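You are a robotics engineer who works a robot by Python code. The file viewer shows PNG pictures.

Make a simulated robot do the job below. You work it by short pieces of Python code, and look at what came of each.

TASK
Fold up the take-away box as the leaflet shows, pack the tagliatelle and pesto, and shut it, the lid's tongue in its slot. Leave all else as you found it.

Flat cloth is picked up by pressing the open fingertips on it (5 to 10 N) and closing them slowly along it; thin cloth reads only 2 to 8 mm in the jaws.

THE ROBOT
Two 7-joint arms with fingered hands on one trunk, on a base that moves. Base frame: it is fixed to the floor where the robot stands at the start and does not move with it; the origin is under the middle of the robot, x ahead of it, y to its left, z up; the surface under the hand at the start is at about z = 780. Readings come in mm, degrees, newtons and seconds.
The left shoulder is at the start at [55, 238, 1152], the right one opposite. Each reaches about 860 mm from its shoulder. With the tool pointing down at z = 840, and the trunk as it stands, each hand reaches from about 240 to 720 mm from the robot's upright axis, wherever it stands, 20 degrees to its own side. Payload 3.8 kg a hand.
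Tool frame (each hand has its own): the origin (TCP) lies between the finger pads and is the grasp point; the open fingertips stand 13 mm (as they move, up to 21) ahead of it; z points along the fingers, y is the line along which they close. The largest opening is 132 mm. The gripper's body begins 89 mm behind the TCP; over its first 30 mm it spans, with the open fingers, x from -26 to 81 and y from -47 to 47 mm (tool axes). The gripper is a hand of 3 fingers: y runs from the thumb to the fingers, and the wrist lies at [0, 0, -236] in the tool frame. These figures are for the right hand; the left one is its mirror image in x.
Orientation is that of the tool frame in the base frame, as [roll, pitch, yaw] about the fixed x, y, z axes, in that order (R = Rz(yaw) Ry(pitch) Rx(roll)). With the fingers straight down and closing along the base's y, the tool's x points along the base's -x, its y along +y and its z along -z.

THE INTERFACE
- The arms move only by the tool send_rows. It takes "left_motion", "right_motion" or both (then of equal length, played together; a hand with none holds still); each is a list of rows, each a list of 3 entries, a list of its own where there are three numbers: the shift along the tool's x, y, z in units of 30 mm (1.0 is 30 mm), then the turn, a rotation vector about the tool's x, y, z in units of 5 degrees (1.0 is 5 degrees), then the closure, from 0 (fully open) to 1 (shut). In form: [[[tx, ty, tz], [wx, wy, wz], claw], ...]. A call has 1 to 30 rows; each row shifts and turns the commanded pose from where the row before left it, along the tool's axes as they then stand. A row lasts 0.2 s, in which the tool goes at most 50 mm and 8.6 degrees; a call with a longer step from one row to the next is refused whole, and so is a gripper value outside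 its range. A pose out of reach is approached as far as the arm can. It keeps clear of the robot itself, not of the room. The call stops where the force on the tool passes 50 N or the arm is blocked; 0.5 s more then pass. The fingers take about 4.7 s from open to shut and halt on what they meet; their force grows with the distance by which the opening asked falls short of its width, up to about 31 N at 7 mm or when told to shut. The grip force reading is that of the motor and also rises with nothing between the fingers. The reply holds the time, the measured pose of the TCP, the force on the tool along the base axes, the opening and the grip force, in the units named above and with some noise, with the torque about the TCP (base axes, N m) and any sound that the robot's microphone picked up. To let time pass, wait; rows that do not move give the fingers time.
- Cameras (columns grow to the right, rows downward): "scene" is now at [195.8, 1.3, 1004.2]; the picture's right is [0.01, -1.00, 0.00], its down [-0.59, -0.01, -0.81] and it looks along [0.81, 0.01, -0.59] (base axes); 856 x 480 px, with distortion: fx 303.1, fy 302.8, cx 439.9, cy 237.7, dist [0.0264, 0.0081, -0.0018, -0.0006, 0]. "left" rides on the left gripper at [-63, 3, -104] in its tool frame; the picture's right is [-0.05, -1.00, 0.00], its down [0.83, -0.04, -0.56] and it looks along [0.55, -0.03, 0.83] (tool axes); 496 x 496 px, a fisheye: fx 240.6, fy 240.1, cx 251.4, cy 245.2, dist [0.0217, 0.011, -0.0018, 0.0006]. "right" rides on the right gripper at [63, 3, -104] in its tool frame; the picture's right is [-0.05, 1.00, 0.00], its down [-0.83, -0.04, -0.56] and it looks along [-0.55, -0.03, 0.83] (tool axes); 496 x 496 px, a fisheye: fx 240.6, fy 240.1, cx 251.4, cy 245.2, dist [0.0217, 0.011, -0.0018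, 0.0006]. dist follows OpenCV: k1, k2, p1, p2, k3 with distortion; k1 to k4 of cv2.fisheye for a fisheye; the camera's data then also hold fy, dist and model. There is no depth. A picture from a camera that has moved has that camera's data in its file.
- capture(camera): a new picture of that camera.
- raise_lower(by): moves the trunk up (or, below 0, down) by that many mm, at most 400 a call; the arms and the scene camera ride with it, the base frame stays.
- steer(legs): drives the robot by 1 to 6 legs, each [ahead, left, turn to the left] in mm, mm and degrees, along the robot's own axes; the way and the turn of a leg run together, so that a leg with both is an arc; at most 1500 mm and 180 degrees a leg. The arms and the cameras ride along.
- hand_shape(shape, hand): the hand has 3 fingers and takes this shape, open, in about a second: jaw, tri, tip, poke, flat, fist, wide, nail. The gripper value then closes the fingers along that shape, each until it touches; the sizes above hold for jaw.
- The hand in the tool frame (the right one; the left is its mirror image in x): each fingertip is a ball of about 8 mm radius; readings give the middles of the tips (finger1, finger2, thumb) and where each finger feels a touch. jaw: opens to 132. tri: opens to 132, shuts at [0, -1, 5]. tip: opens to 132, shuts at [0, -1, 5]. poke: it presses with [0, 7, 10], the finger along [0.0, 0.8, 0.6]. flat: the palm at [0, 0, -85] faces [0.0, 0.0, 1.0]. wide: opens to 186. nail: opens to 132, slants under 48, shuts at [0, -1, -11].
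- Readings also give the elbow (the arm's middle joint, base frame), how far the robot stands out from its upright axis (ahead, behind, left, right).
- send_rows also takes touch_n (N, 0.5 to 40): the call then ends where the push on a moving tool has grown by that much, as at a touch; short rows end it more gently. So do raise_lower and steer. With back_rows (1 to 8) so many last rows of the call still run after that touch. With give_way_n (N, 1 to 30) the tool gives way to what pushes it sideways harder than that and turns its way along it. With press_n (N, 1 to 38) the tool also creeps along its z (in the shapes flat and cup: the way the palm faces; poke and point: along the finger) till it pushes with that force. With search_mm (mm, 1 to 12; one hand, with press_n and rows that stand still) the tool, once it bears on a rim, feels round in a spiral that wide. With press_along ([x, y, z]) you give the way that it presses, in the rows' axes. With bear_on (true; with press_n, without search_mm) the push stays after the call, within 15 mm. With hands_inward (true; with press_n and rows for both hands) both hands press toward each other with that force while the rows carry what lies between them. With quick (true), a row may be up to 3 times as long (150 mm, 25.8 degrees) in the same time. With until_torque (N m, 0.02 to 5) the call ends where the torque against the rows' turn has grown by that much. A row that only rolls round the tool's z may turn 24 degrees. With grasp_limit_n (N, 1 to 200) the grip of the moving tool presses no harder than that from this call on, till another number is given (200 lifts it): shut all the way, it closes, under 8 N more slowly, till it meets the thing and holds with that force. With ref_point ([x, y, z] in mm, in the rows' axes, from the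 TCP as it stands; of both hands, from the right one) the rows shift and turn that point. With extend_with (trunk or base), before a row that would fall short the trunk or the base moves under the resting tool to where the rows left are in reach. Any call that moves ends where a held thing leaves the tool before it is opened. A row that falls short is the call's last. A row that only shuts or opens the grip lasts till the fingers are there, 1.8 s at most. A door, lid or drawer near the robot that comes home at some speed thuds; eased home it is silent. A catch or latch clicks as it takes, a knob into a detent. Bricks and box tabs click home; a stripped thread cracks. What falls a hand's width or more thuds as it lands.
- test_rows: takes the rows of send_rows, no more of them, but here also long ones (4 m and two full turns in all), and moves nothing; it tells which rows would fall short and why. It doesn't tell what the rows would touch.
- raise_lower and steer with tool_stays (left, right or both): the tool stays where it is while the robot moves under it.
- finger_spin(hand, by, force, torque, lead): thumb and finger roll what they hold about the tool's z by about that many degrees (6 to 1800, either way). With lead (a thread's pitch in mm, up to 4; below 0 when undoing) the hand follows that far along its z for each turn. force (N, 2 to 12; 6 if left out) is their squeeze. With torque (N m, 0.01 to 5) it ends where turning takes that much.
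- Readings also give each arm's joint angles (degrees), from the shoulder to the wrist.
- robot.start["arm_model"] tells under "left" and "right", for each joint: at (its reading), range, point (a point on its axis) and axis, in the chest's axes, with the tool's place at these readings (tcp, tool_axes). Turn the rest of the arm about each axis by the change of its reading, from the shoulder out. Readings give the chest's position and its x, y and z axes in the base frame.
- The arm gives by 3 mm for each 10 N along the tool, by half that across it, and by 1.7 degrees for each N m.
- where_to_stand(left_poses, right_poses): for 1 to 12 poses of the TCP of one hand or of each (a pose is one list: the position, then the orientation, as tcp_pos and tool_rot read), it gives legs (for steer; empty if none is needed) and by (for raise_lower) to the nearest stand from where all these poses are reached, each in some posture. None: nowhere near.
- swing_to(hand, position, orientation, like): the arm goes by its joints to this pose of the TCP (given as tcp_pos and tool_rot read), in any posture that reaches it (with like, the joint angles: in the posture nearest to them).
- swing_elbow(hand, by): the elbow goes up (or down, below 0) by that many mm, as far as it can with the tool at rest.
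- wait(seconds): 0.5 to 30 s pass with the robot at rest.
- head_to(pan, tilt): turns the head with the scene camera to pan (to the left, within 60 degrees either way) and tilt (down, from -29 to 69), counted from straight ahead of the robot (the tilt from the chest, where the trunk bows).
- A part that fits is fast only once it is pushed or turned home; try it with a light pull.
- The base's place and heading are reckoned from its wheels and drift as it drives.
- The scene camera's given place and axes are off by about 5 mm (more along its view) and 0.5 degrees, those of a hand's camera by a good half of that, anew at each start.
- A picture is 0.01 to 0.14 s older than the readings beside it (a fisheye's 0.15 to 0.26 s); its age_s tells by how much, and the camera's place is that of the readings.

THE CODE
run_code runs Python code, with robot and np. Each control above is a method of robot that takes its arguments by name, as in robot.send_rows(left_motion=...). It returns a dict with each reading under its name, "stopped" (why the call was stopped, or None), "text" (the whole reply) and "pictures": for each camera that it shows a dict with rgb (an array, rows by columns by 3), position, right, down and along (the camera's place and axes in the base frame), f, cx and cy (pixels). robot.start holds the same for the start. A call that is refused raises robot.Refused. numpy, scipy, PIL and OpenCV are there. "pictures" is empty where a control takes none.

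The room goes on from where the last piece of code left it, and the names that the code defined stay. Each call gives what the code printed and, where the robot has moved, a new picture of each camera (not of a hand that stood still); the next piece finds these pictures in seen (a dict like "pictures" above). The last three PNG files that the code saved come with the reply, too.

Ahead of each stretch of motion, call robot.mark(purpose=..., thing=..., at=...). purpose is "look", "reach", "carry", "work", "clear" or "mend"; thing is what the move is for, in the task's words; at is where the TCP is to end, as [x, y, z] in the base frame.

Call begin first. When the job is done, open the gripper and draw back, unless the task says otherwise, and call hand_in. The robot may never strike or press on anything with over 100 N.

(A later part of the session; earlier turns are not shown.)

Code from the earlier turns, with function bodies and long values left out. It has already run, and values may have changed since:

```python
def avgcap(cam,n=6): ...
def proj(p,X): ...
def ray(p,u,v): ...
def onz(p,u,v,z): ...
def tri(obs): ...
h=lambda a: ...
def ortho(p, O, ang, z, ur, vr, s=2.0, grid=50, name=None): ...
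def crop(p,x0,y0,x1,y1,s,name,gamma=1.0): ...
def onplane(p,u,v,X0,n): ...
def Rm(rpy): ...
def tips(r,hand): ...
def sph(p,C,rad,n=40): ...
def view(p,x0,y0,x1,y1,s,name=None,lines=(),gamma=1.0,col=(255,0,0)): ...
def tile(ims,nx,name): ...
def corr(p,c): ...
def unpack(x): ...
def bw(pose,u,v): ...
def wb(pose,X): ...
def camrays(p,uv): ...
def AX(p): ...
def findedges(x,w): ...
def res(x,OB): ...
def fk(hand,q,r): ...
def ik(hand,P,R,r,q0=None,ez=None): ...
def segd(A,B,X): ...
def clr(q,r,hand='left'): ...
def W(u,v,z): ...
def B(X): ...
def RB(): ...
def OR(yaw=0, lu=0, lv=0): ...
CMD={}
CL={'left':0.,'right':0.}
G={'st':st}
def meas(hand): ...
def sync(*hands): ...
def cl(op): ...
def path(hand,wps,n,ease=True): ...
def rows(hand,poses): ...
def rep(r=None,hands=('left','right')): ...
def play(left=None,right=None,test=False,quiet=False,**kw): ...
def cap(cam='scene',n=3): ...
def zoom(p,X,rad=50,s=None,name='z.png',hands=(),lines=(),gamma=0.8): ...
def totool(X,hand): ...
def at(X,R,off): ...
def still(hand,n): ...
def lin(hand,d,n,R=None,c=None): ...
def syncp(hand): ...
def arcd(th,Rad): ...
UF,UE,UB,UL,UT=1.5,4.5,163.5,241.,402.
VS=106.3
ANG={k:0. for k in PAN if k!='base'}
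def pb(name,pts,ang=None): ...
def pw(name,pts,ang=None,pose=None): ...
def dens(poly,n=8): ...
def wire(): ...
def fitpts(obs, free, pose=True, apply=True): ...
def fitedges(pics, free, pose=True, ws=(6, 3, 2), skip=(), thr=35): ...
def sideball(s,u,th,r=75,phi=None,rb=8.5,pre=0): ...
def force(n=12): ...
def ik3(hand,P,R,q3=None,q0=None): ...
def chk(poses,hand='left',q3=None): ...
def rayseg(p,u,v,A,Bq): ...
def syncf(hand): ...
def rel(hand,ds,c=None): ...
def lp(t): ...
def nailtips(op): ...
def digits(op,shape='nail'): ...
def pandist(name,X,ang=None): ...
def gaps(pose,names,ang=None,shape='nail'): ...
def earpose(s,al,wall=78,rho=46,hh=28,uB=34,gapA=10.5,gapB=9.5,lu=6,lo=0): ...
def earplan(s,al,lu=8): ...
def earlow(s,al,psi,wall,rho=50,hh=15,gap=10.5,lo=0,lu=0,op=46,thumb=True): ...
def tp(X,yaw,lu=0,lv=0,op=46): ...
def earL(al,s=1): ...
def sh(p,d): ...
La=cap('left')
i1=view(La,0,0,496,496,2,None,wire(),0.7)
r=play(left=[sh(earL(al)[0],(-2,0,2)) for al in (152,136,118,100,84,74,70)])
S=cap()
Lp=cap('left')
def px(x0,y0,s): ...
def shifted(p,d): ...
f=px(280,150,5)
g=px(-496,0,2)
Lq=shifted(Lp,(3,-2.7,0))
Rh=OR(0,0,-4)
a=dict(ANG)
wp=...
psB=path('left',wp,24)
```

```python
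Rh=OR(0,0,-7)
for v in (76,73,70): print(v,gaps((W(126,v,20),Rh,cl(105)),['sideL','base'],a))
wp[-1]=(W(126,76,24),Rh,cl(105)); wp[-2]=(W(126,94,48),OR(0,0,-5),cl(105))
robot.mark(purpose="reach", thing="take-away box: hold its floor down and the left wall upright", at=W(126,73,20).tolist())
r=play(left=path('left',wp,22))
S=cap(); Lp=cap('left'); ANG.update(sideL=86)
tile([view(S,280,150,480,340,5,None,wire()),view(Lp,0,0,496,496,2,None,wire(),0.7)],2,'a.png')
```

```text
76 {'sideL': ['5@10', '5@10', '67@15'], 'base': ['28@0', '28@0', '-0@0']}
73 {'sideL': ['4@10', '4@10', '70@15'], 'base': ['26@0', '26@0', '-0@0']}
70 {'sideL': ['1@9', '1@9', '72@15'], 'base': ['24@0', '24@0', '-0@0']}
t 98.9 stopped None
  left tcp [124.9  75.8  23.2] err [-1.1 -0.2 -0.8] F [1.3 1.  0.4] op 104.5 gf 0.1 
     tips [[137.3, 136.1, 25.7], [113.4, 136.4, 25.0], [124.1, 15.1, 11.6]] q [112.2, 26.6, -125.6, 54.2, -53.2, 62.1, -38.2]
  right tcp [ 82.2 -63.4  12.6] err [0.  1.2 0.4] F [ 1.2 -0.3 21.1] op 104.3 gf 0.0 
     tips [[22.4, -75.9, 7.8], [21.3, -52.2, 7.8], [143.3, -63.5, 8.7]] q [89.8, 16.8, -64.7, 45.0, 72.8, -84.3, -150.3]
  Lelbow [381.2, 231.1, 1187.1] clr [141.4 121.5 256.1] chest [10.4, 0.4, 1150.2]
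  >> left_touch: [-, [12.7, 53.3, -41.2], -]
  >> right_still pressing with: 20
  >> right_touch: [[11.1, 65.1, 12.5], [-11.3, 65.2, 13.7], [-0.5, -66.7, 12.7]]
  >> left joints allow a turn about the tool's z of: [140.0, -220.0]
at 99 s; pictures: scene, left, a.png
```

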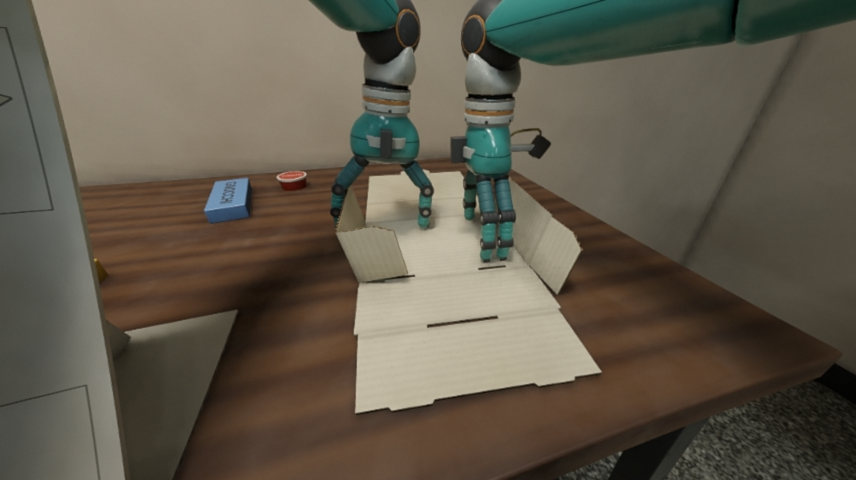

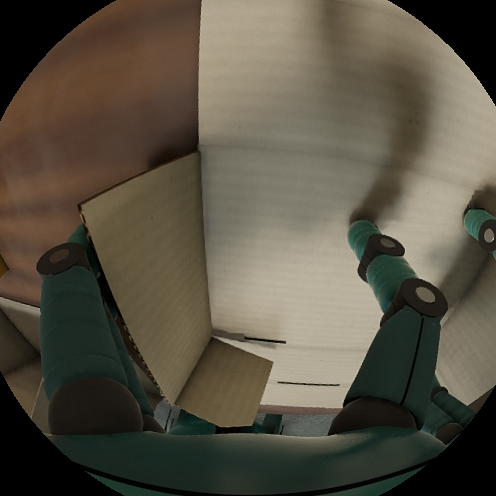

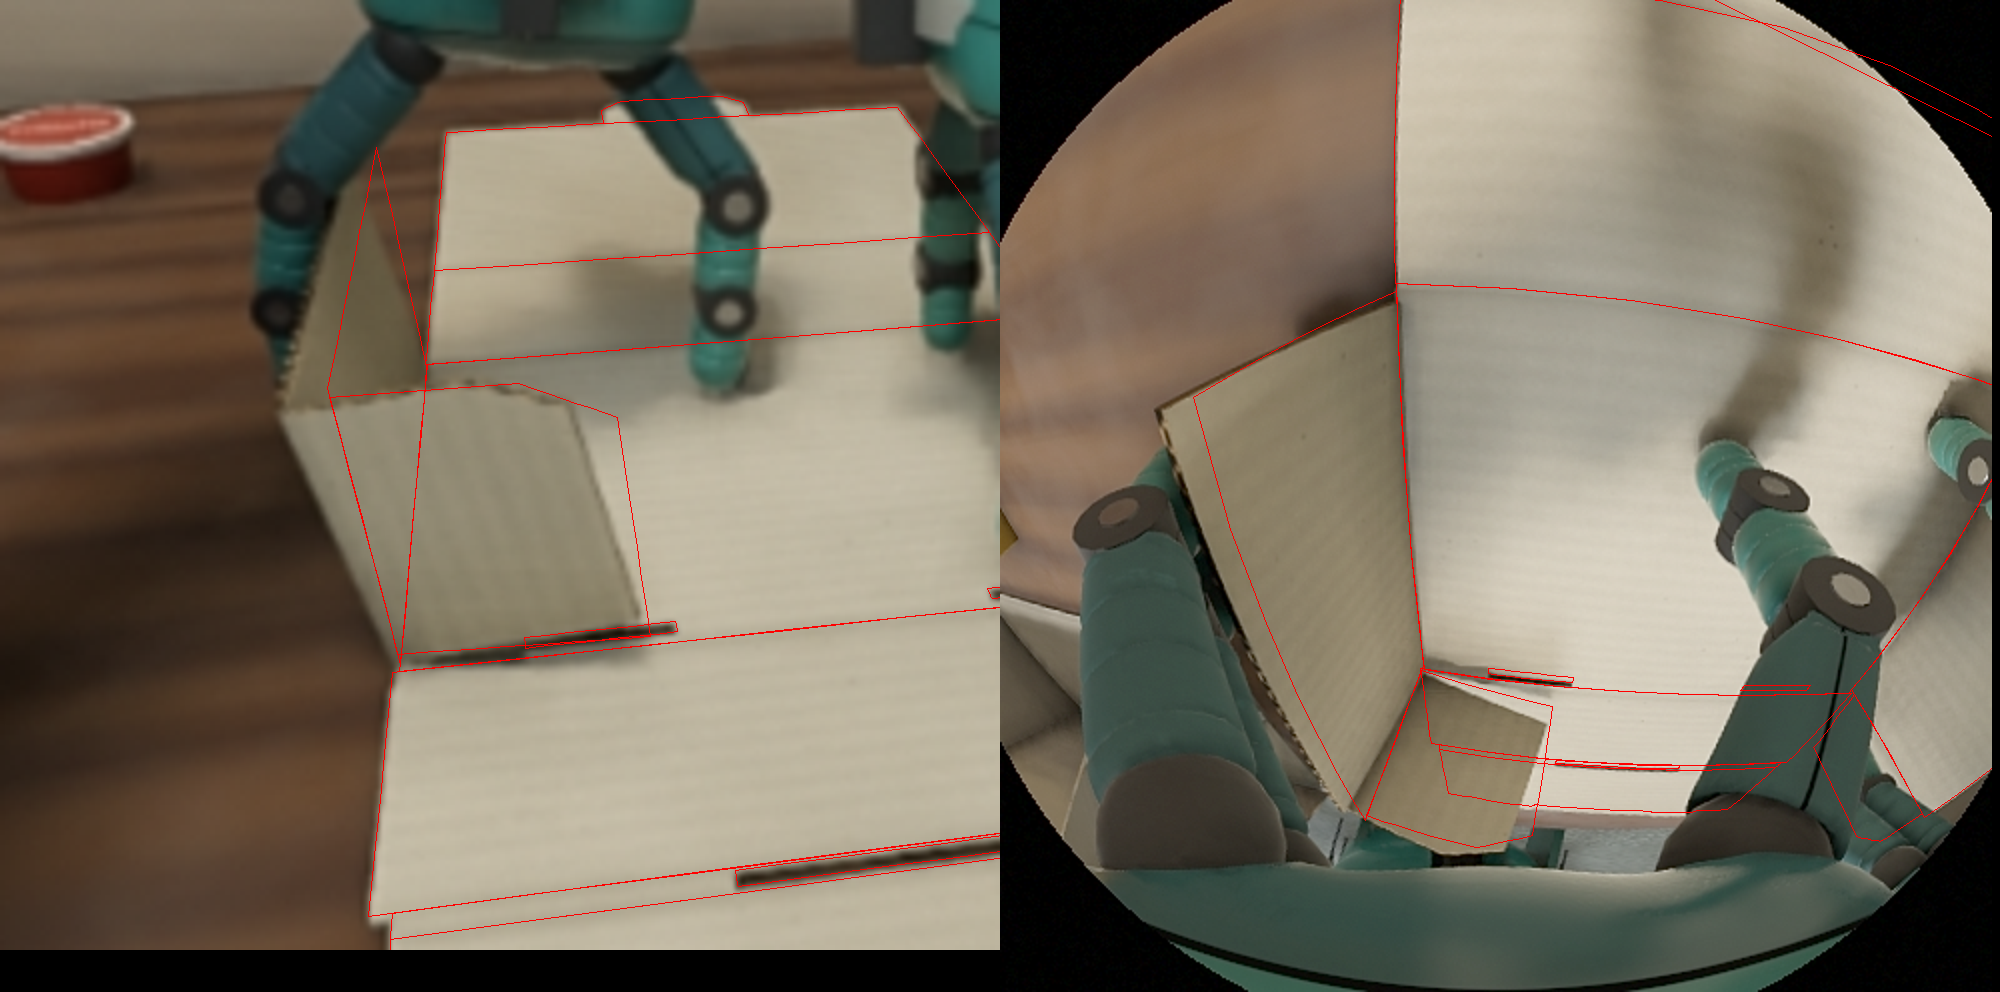

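```python
f=px(280,150,5); g=px(-500,0,2)
fitpts([(S,'sideL',(UE,181.4),f(283,404)),(S,'earL',(-55.8,169.5),f(574,404)),(S,'earL',(-55.8,109.3),f(643,622)),(Lp,'sideL',(161.5,181.4),g(1163,410)),(Lp,'earL',(-55.8,109.3),g(1547,721))],['sideL','earL'],pose=False)
r=play(left=rel('left',[(0,-3,-.3),(0,-7,-.7),(0,-10,-1)]))
S=cap(); Lp=cap('left'); ANG.update(sideL=88)
tile([view(S,280,150,480,340,5,None,wire()),view(Lp,0,0,496,496,2,None,wire(),0.7)],2,'a.png')
```

```text
pose [496.11, 24.44, 14.56, 783.1] {'sideL': 80.0, 'earL': 78.6} res [1.4, -1.6, 1.1, 0.2, 0.2, 0.3, -2.2, -7.9, 0.4, 0.0]
t 99.9 stopped None
  left tcp [125.4  65.7  22.4] err [-0.6 -0.3 -0.6] F [-0.1  0.   0. ] op 104.5 gf 0.1 
     tips [[137.9, 126.0, 24.8], [113.4, 126.3, 24.5], [124.7, 5.0, 10.9]] q [111.6, 25.0, -125.0, 51.6, -52.9, 63.3, -38.6]
  right tcp [ 82.1 -63.4  12.7] err [-0.1  1.3  0.5] F [ 2.9 -0.3 19.6] op 105.5 gf 0.1 
     tips [[21.8, -77.0, 7.7], [22.2, -51.7, 6.8], [144.2, -63.6, 8.5]] q [89.9, 16.6, -64.6, 44.5, 72.9, -84.6, -150.6]
  Lelbow [379.3, 223.3, 1184.3] clr [135.9 119.8 263.1] chest [10.6, 0.4, 1150.2]
  >> left_touch: [-, [12.2, 52.4, -43.2], -]
  >> right_still pressing with: 20
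  >> right_touch: [[10.6, 63.2, 14.3], [-12.6, 65.3, 13.9], [0.1, -67.7, 13.1]]
  >> left joints allow a turn about the tool's z of: [130.0, -220.0]
at 100 s; pictures: scene, left, a.png
```

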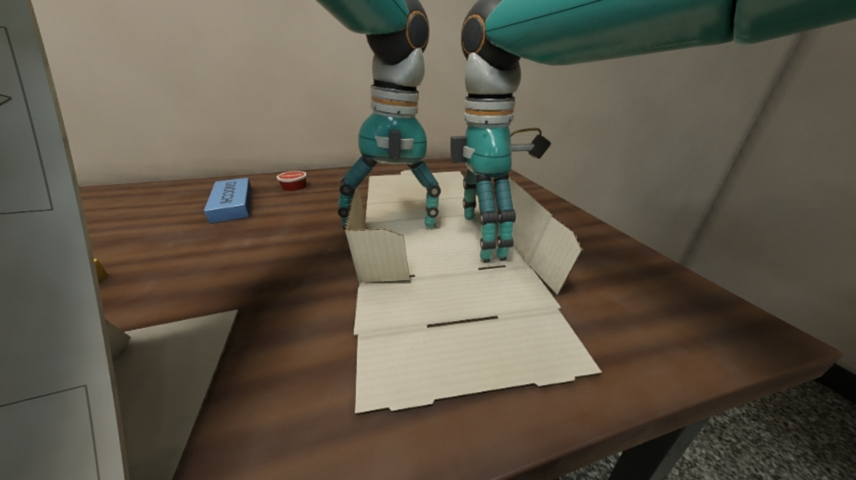

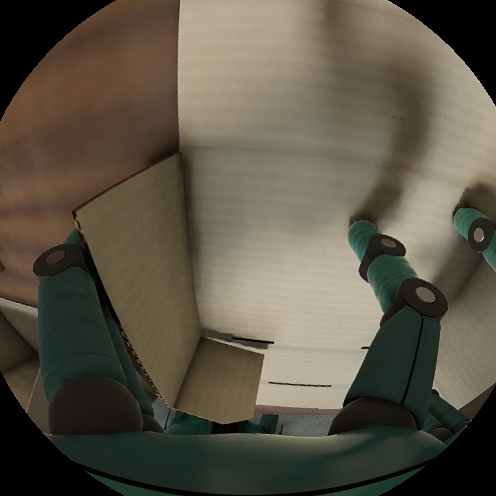

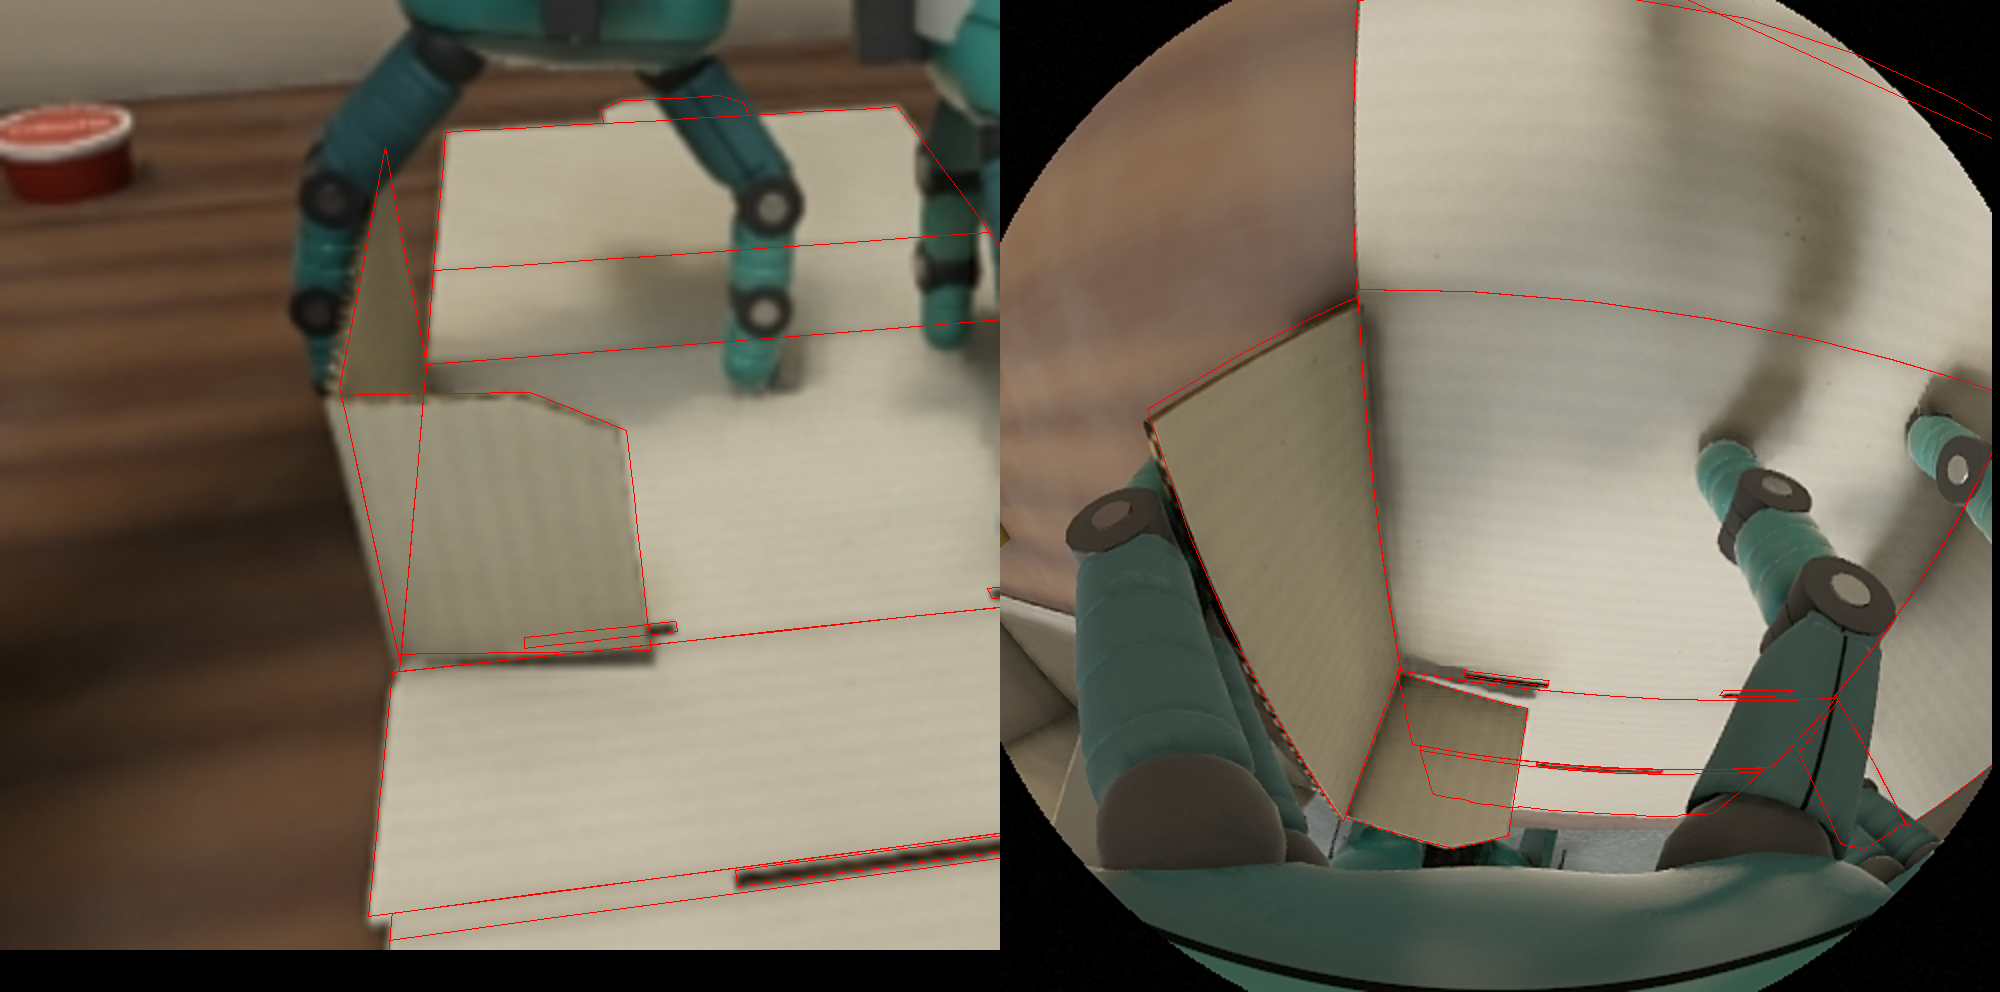

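```python
robot.mark(purpose="work", thing="take-away box: hold its floor down and the left wall upright", at=W(126,65,19).tolist())
r=play(left=rel('left',[(0,-.5,-1.5)]*7),press_n=17,bear_on=True,press_along=(Rh.T@[0,0,-1.]).tolist())
S=cap(); Lp=cap('left'); ANG.update(sideL=89)
tile([view(S,280,150,480,340,5,None,wire()),view(Lp,0,0,496,496,2,None,wire(),0.7)],2,'a.png')
def earR(al,op=58):
    I=lambda xs,ys:float(np.interp(al,xs,ys))
    return earlow(-1,al,I([-18,-9,0,15,30,60,100,130,158],[36,33,27,15,4,-10,-22,-22,-12]),I([-18,-9,0,45,90,158],[78,79,85,85,80,73]),hh=I([-18,0,15,60,100,158],[15,15,14,13,15,16]),lo=I([0,60],[8,0]),rho=I([0,90,158],[50,49,46]),op=I([0,20],[op,47]),thumb=False,gap=10)
for al in (-18,-9,0,8,15,30,45,60,75,90,110,130,145,158):
    p,a=earR(al); print(al,B(p[0]),gaps(p,['sideR','earR','base','front'],a))
for al in (-18,0,30,90,158):
    p,a=earR(al); q,er=ik('right',p[0],p[1],G['st']); print(al,q,er)
```

```text
t 101.8 stopped None
  left tcp [126.1  64.4  19.6] err [ 0.1 -1.1 -1.9] F [-2.4  4.1 16.7] op 104.1 gf 0.1 
     tips [[138.7, 124.7, 20.6], [115.3, 124.7, 20.4], [126.0, 4.9, 9.7]] q [110.8, 25.2, -124.3, 51.0, -52.8, 62.5, -39.6]
  right tcp [ 81.6 -63.4  12.4] err [-0.6  1.3  0.2] F [ 1.4 -2.5 19.5] op 105.8 gf 0.0 
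     tips [[19.1, -75.8, 8.0], [21.2, -51.9, 7.8], [143.7, -63.7, 8.5]] q [89.8, 16.6, -64.6, 44.6, 72.8, -84.2, -150.6]
  Lelbow [381.2, 225.7, 1175.3] clr [133.2 116.1 260.8] chest [8.1, 0.7, 1150.9]
  >> left_mean force: [-3.41, 3.22, 16.29]
  >> left_still pressing with: 17
  >> left_touch: [[-12.0, 49.9, -48.7], [11.3, 49.7, -49.1], [1.7, -66.4, 13.3]]
  >> right_mean force: [3.69, -1.36, 20.39]
  >> right_still pressing with: 20
  >> right_touch: [[11.3, 67.3, 12.9], [-11.5, 63.7, 13.0], [0.3, -67.7, 13.1]]
  >> left joints allow a turn about the tool's z of: [130.0, -220.0]
-18 [  -3.3 -121.6    6.7] {'sideR': ['37@15', '37@15', '1@0'], 'earR': ['21@12', '0@0', '15@0'], 'base': ['46@0', '42@0', '7@0'], 'front': ['37@0', '19@0', '21@0']}
-9 [  -6.1 -116.2    8.3] {'sideR': ['37@15', '38@15', '4@0'], 'earR': ['21@12', '0@0', '16@0'], 'base': ['43@0', '42@0', '8@0'], 'front': ['31@0', '14@0', '20@0']}
0 [  -7.5 -111.1   10.5] {'sideR': ['40@15', '40@15', '5@0'], 'earR': ['21@0', '0@0', '16@0'], 'base': ['41@0', '42@0', '10@0'], 'front': ['24@0', '9@0', '22@0']}
8 [  -9.8 -108.7    7.1] {'sideR': ['39@15', '40@15', '2@11'], 'earR': ['21@0', '0@0', '13@0'], 'base': ['40@0', '42@0', '8@0'], 'front': ['19@0', '7@0', '19@0']}
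15 [ -11.6 -106.4    4.3] {'sideR': ['38@15', '40@15', '-0@12'], 'earR': ['21@0', '0@0', '10@0'], 'base': ['39@0', '41@0', '7@0'], 'front': ['14@0', '7@0', '17@0']}
30 [ -11.4 -100.4    3.6] {'sideR': ['36@15', '41@15', '-0@11'], 'earR': ['20@0', '0@0', '10@0'], 'base': ['38@0', '39@0', '7@0'], 'front': ['7@0', '7@0', '16@0']}
45 [ -6.9 -92.9   4.4] {'sideR': ['35@15', '42@0', '2@8'], 'earR': ['18@0', '0@0', '16@0'], 'base': ['35@0', '34@0', '8@0'], 'front': ['7@0', '8@0', '20@0']}
60 [ -0.1 -87.6   6.5] {'sideR': ['32@0', '42@0', '3@3'], 'earR': ['15@0', '0@0', '23@0'], 'base': ['30@0', '27@0', '10@0'], 'front': ['10@0', '10@0', '27@0']}
75 [  9.4 -83.3   9.3] {'sideR': ['28@0', '42@0', '4@3'], 'earR': ['12@0', '0@0', '32@0'], 'base': ['24@0', '20@0', '13@0'], 'front': ['12@0', '12@0', '36@0']}
90 [ 20.2 -82.1  12. ] {'sideR': ['24@0', '42@0', '3@3'], 'earR': ['8@0', '0@0', '38@0'], 'base': ['19@0', '16@0', '15@0'], 'front': ['15@0', '15@0', '46@0']}
110 [ 36.1 -84.8  14.2] {'sideR': ['19@0', '41@0', '-1@3'], 'earR': ['1@0', '0@0', '41@15'], 'base': ['17@0', '17@0', '17@0'], 'front': ['17@0', '19@0', '61@0']}
130 [ 60.7 -69.4  14.6] {'sideR': ['35@0', '56@0', '15@3'], 'earR': ['0@0', '10@0', '42@0'], 'base': ['18@0', '18@0', '18@0'], 'front': ['25@2', '28@3', '84@0']}
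145 [ 70.4 -74.4  13.8] {'sideR': ['27@0', '49@0', '15@3'], 'earR': ['0@0', '15@0', '40@0'], 'base': ['17@0', '17@0', '17@0'], 'front': ['27@3', '31@3', '94@0']}
158 [ 76.5 -80.4  12.2] {'sideR': ['19@0', '41@0', '14@3'], 'earR': ['0@0', '19@0', '39@0'], 'base': ['15@0', '15@0', '16@0'], 'front': ['29@3', '32@3', '101@0']}
-18 [  90.7   44.6  -85.    84.4   90.   -66.7 -171. ] 12.047598341012593
0 [  77.4   39.6  -62.1   82.4   77.2  -82.3 -165.9] 0.001780079130115545
30 [  77.6   36.8  -63.    83.    72.9  -84.9 -139.3] 0.002193947915359029
90 [  81.6   29.   -62.6   72.7   69.7  -88.6 -118.1] 0.0024354704006180005
158 [  88.    19.8  -63.7   49.    71.9  -84.8 -137.2] 0.0009747555898166488
at 102 s; pictures: scene, left, a.png
```

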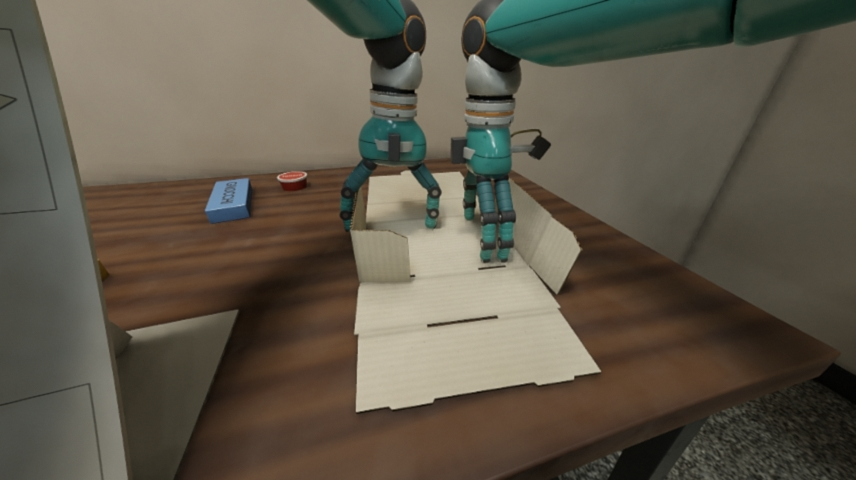

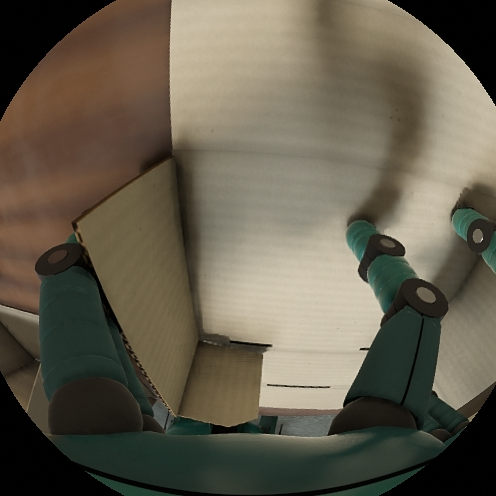

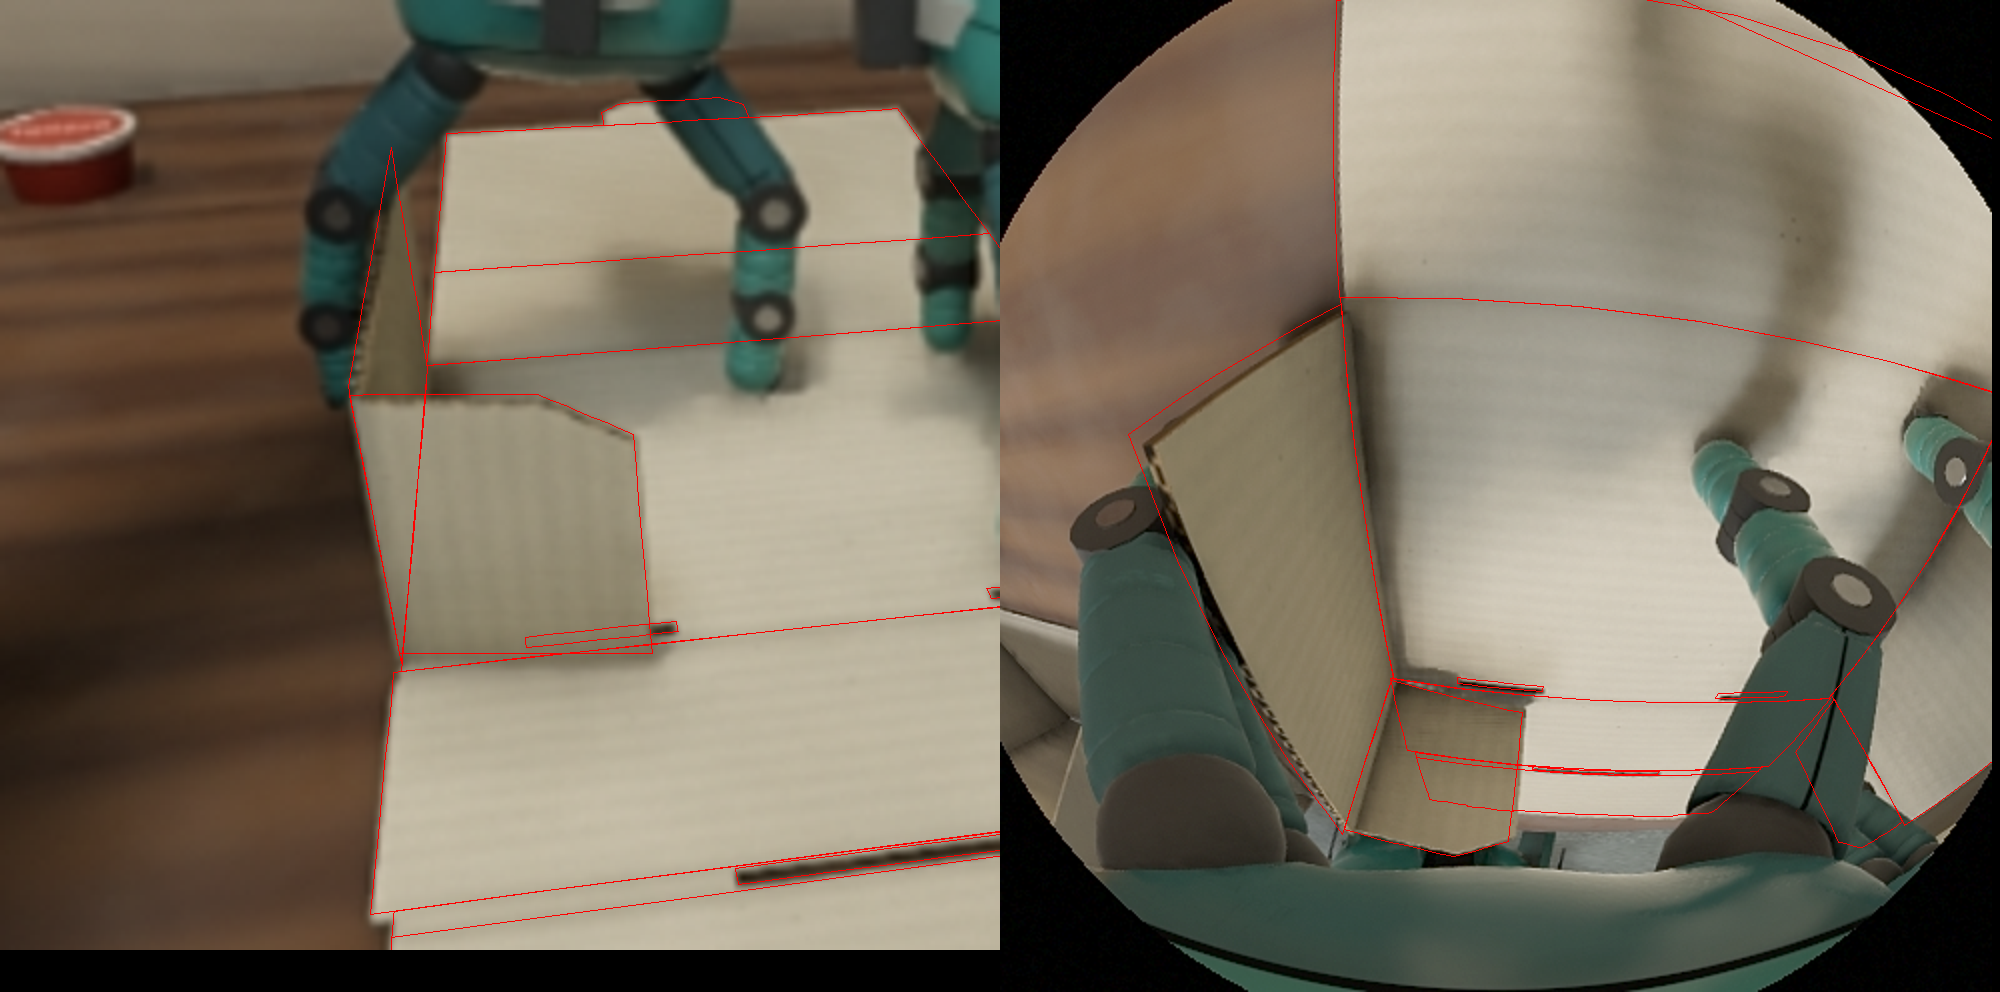

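```python
CMD['left']=(meas('left')[0]+[0,0,-5.],Rh)
def fp(X,yaw,lu=0,lv=0,op=46,k=-12): R=OR(yaw,lu,lv); return (at(W(*X),R,nailtips(op)[1]+[k,0,0]),R,cl(op))
def earR(al):
    I=lambda xs,ys:float(np.interp(al,xs,ys))
    a=dict(ANG); a['sideR']=I([-18,-9,0,45,90,166],[78,79,85,85,80,75]); a['earR']=al
    hh=I([-18,0,15,60,100,158],[15,15,14,13,14,15]); op=I([-9,0,25],[68,62,47])
    R=OR(90+I([-9,0,15,30,60,100,130,166],[27,24,15,4,-10,-20,-20,-10]),0,-I([0,60],[8,0])); fg=nailtips(op)[1]
    E0=pw('earR',(UE,-(VS+hh)),a)[0]; Ed=pw('earR',(UE-1,-(VS+hh)),a)[0]-E0; En=pw('earR',(UE,-(VS+hh),-1),a)[0]-E0
    rho=I([-9,30,60,100,135,166],[55,45,40,38,53,47]) if al>100 else 50-12*abs(R[:,0]@Ed)*np.sign(-R[:,0]@Ed)
    X=E0+Ed*rho+En*(10+12*abs(R[:,0]@En))
    return (at(X,R,fg),R,cl(op)),a
for al in (-9,0,8,15,30,60,90,110,130,145,158,166):
    p,a=earR(al); print(al,B(p[0]),B(p[0]+p[1]@(nailtips(132*(1-p[2]))[1]+[-12,0,0])),gaps(p,['sideR','earR','base'],a))
CMD['right']=(meas('right')[0]+[0,0,-6.],CMD['right'][1])
wp=[(W(76,-63,26),OR(90),cl(104)),fp((-35,-62,22),93,op=97),fp((-74,-100,20),105,0,-2,87),fp((-70,-137,16),117,0,-6,79),fp((-47,-133,14),118,0,-8,73)]
psC=path('right',wp,13)
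for p in psC: print(B(p[0]),gaps(p,['sideR','earR','front','base']))
play(right=psC+[earR(al)[0] for al in (-9,-4,1,8,15,22,30,38,46)],test=True)
```

```text
-9 [  -1.1 -118.7   13.4] [ -43.3 -126.4   10.8] {'sideR': ['39@14', '37@14', '1@0'], 'earR': ['21@11', '0@0', '24@0'], 'base': ['45@0', '42@0', '7@0']}
0 [  -5.5 -112.7   13.3] [ -45.5 -117.6   14.6] {'sideR': ['41@15', '40@15', '2@0'], 'earR': ['22@0', '0@0', '19@0'], 'base': ['43@0', '42@0', '10@0']}
8 [  -8.3 -109.4    9.7] [ -46.4 -110.5   14.5] {'sideR': ['39@15', '40@15', '1@11'], 'earR': ['21@0', '0@0', '16@0'], 'base': ['41@0', '42@0', '9@0']}
15 [ -10.3 -106.2    6.6] [ -46.4 -104.3   14.4] {'sideR': ['37@15', '40@15', '1@11'], 'earR': ['21@0', '0@0', '13@0'], 'base': ['40@0', '42@0', '8@0']}
30 [ -11.7 -100.2    3.4] [-43.8 -91.2  14.8] {'sideR': ['37@15', '41@15', '-0@11'], 'earR': ['20@0', '0@0', '10@0'], 'base': ['38@0', '39@0', '7@0']}
60 [ -0.4 -86.9   5.2] [-29.2 -69.6  16. ] {'sideR': ['32@0', '43@0', '3@3'], 'earR': ['15@14', '0@0', '23@0'], 'base': ['30@0', '26@0', '8@0']}
90 [ 20.8 -80.    9.5] [ -5.5 -59.1  20.3] {'sideR': ['25@0', '43@0', '6@3'], 'earR': ['7@0', '0@0', '38@15'], 'base': ['17@0', '14@0', '13@0']}
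110 [ 38.9 -77.5  11.6] [ 13.6 -55.5  22.4] {'sideR': ['24@0', '47@0', '7@3'], 'earR': ['0@0', '0@0', '42@15'], 'base': ['15@0', '15@0', '15@0']}
130 [ 56.  -73.4  13.8] [ 30.6 -51.4  24.6] {'sideR': ['29@0', '51@0', '12@3'], 'earR': ['0@0', '8@0', '39@0'], 'base': ['17@0', '17@0', '17@0']}
145 [ 66.5 -76.1  13.8] [ 39.7 -56.   24.6] {'sideR': ['25@0', '47@0', '14@3'], 'earR': ['0@0', '15@0', '36@0'], 'base': ['17@0', '17@0', '17@0']}
158 [ 72.8 -81.5  12.8] [ 44.7 -63.1  23.6] {'sideR': ['17@0', '40@0', '12@3'], 'earR': ['0@0', '19@0', '35@0'], 'base': ['16@0', '16@0', '16@0']}
166 [ 76.  -85.4  11.8] [ 47.2 -68.1  22.6] {'sideR': ['12@0', '35@0', '10@3'], 'earR': ['0@0', '21@0', '36@0'], 'base': ['15@0', '15@0', '15@0']}
[ 80.6 -63.3  14.1] {'sideR': ['24@0', '48@0', '36@0'], 'earR': ['28@0', '50@0', '113@15'], 'front': ['14@0', '14@0', '130@0'], 'base': ['1@0', '1@0', '1@0']}
[ 76.9 -63.   25.5] {'sideR': ['27@0', '51@0', '38@0'], 'earR': ['30@0', '52@0', '113@15'], 'front': ['19@0', '19@0', '127@0'], 'base': ['13@0', '13@0', '13@0']}
[ 64.9 -63.4  26.5] {'sideR': ['26@0', '50@0', '39@0'], 'earR': ['26@0', '50@0', '104@15'], 'front': ['15@0', '15@0', '114@0'], 'base': ['14@0', '14@0', '14@0']}
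[ 44.8 -65.8  26.9] {'sideR': ['27@0', '49@0', '38@0'], 'earR': ['25@0', '48@0', '89@15'], 'front': ['14@0', '14@0', '94@0'], 'base': ['17@0', '18@0', '14@0']}
[ 24.4 -69.9  27. ] {'sideR': ['35@0', '53@0', '34@0'], 'earR': ['23@0', '47@0', '74@14'], 'front': ['14@0', '14@0', '73@0'], 'base': ['30@0', '31@0', '14@0']}
[  6.6 -76.7  26.8] {'sideR': ['44@12', '58@0', '31@0'], 'earR': ['16@0', '40@0', '60@0'], 'front': ['14@0', '14@0', '54@0'], 'base': ['43@0', '46@0', '14@0']}
[-11.6 -86.9  26. ] {'sideR': ['51@13', '64@13', '25@0'], 'earR': ['6@0', '29@0', '40@0'], 'front': ['13@0', '13@0', '36@0'], 'base': ['57@0', '61@0', '13@0']}
[-22.2 -98.2  25.1] {'sideR': ['55@14', '65@14', '17@0'], 'earR': ['4@0', '20@0', '25@0'], 'front': ['16@0', '12@0', '25@0'], 'base': ['65@0', '70@0', '13@0']}
[ -24.7 -110.6   24.2] {'sideR': ['57@15', '63@15', '8@0'], 'earR': ['11@0', '12@0', '15@0'], 'front': ['26@0', '12@0', '21@0'], 'base': ['69@0', '71@0', '12@0']}
[ -25.3 -122.4   23.2] {'sideR': ['60@15', '62@15', '-1@0'], 'earR': ['23@0', '12@0', '8@0'], 'front': ['38@0', '20@0', '18@0'], 'base': ['73@0', '72@0', '12@0']}
[ -22.1 -127.3   21.8] {'sideR': ['59@15', '60@15', '-3@0'], 'earR': ['28@0', '12@0', '7@0'], 'front': ['43@0', '25@0', '18@0'], 'base': ['71@0', '70@0', '11@0']}
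[ -10.5 -125.7   20.5] {'sideR': ['51@14', '50@14', '-2@0'], 'earR': ['27@6', '5@0', '17@0'], 'front': ['41@0', '22@0', '25@0'], 'base': ['60@0', '57@0', '10@0']}
[  -2.8 -123.8   19.7] {'sideR': ['45@14', '43@14', '-1@0'], 'earR': ['26@10', '5@0', '24@0'], 'front': ['39@0', '20@0', '31@0'], 'base': ['53@0', '49@0', '10@0']}
every row is in reach
right fingertips at the last pose, as now bent (base frame): [[452.0, -92.0, 778.0], [450.0, -68.0, 779.0], [573.0, -56.0, 779.0]]
at 102 s; pictures: scene
```

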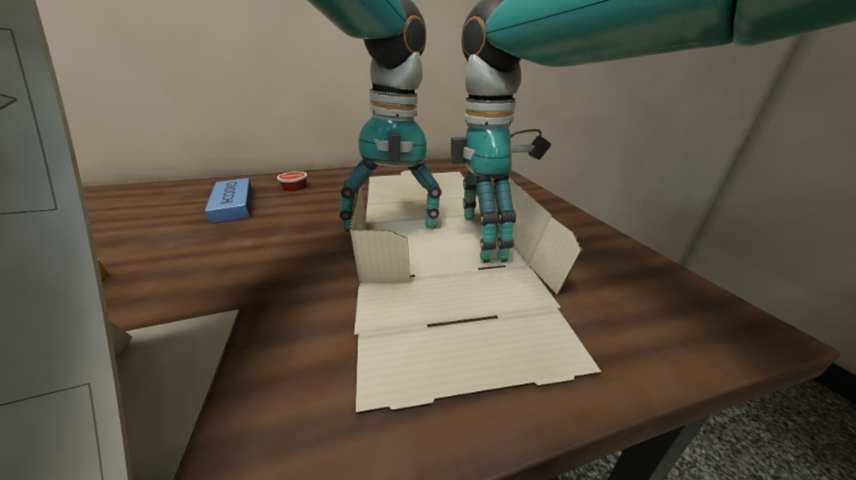

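```python
def cmdprobe(hand):
    import re,ast
    t=robot.test_rows(**{hand+'_motion':[[[0,0,0],[0,0,0],CL[hand]]]})['text']
    T=np.array(ast.literal_eval(t[t.index('[['):])); return (T-tips(G['st'],hand)).mean(0)
print(RB().T@cmdprobe('right'),RB().T@cmdprobe('left'))
def resync(hand): CMD[hand]=(meas(hand)[0]+cmdprobe(hand),CMD[hand][1])
resync('right'); resync('left')
wp=[(W(76,-63,26),OR(90),cl(104)),fp((-35,-60,22),93,op=97),fp((-76,-98,20),105,0,-2,87),fp((-70,-132,16),117,0,-6,79),fp((-47,-130,14),118,0,-8,73)]
robot.mark(purpose="reach", thing="take-away box: right ear", at=wp[-1][0].tolist())
r=play(right=path('right',wp,13))
S=cap(); Rp=cap('right'); ANG['sideL']=90
tile([view(S,430,150,630,340,5,None,wire()),view(Rp,0,0,496,496,2,None,wire(),0.7)],2,'a.png')
```

```text
[ -1.2  -1.2 -10.9] [-1.4  1.4 -8.7]
t 105.0 stopped None
  left tcp [126.9  64.1  18.9] err [ 2.2 -1.7  8. ] F [-3.3  4.5 17.9] op 104.6 gf 0.1 
     tips [[139.8, 124.4, 19.8], [116.4, 124.4, 19.7], [125.8, 2.7, 9.7]] q [110.8, 25.3, -124.2, 51.1, -52.8, 62.3, -39.8]
  right tcp [  -4.3 -121.    20.4] err [-1.4 -0.1  0.7] F [-0.8  0.  -0.2] op 72.3 gf 0.2 
     tips [[-37.6, -150.9, 11.6], [-49.1, -130.3, 14.6], [36.1, -98.7, 19.2]] q [77.9, 40.7, -61.0, 82.6, 77.8, -83.6, -167.9]
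  Lelbow [380.9, 226.6, 1176.5] clr [132.  115.8 262.4] chest [10.4, 1.0, 1150.0]
  >> left_still pressing with: 17
  >> left_touch: [[-12.2, 49.0, -50.3], [11.2, 49.4, -49.6], [1.6, -67.3, 12.9]]
  >> right joints allow a turn about the tool's z of: [360.0, 0.0]
at 105 s; pictures: scene, right, a.png
```

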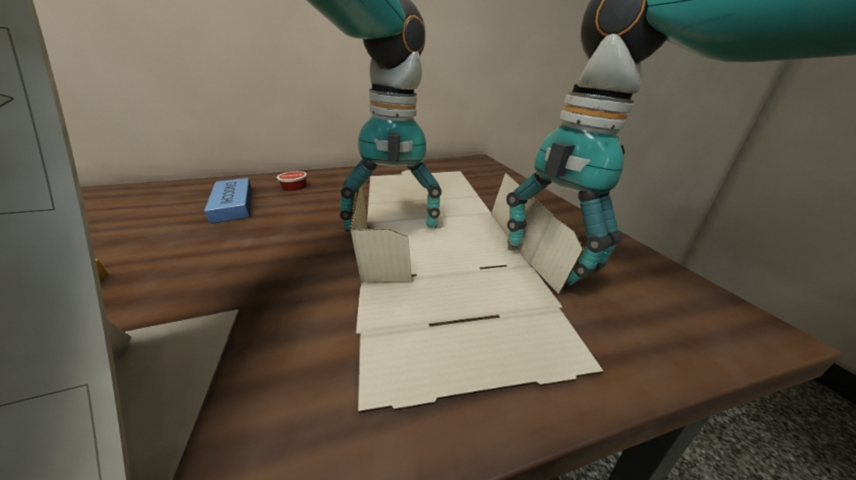

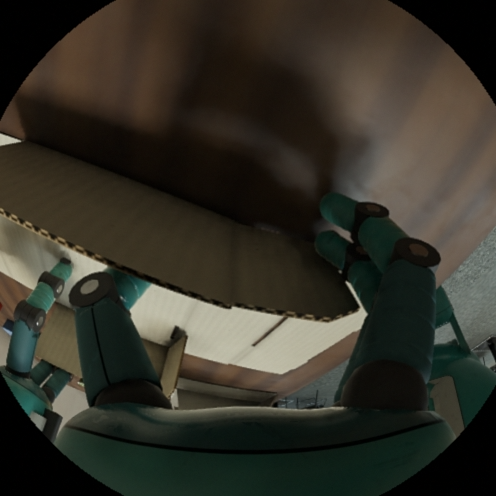

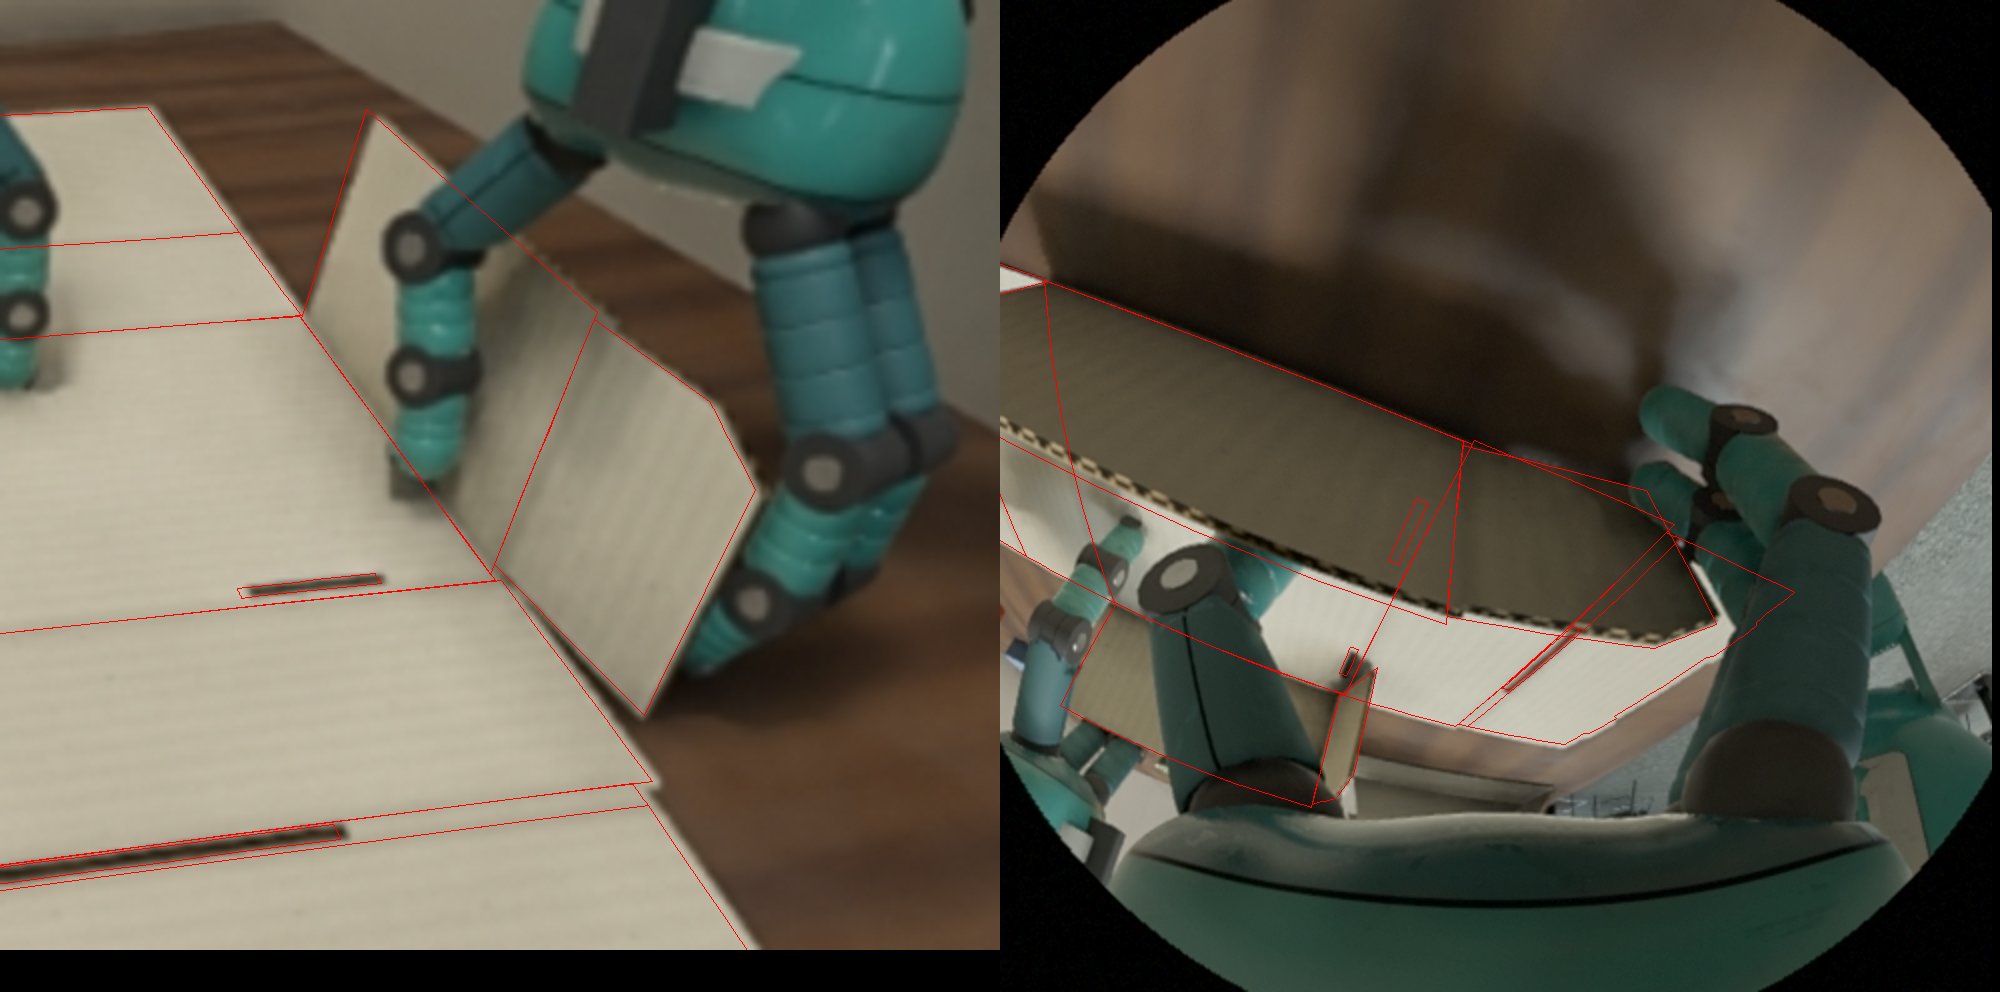

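```python
fitedges([S],['sideR','earR'],skip=('sideL','earL'),ws=(3,2))
robot.mark(purpose="work", thing="take-away box: fold the right ear in", at=earR(165)[0][0].tolist())
r=play(right=[sh(earR(al)[0],(0,0,dz)) for al,dz in ((-9,3),(-4,2),(1,1),(8,1),(15,1),(22,1),(30,0),(38,0),(45,0))])
S=cap(); Rp=cap('right'); ANG.update(earR(45)[1])
tile([view(S,430,150,630,340,5,None,wire()),view(Rp,0,0,496,496,2,None,wire(),0.7)],2,'a.png')
```

```text
pose [497.39, 22.52, 14.47, 783.1] {'sideR': 78.1, 'earR': -8.3} n [172] med 0.12 {'sideR': 21, 'earR': 11}
t 107.3 stopped None
  left tcp [125.8  66.5  18.9] err [ 2.  -1.7  8. ] F [-1.8  3.9 15.3] op 105.7 gf 0.1 
     tips [[138.7, 127.3, 18.6], [114.9, 126.7, 19.7], [125.1, 5.1, 9.7]] q [111.0, 25.5, -124.2, 51.6, -52.9, 62.1, -39.4]
  right tcp [ -7.7 -93.2   4.2] err [-0.5 -0.8  0.3] F [-1.3 -1.  -0.6] op 48.4 gf 0.1 
     tips [[-39.9, -104.0, 14.7], [-42.2, -80.1, 16.1], [25.2, -94.8, 16.2]] q [79.0, 35.0, -63.8, 82.2, 71.5, -86.6, -130.9]
  Lelbow [380.8, 223.8, 1179.5] clr [132.2 115.8 262.1] chest [10.9, 0.9, 1149.5]
  >> left_still pressing with: 17
  >> left_touch: [[-12.0, 47.2, -50.4], -, [0.6, -67.7, 13.3]]
  >> right_touch: [-, [-16.9, 30.9, -12.7], -]
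  >> right joints allow a turn about the tool's z of: [330.0, -40.0]
at 107 s; pictures: scene, right, a.png
```

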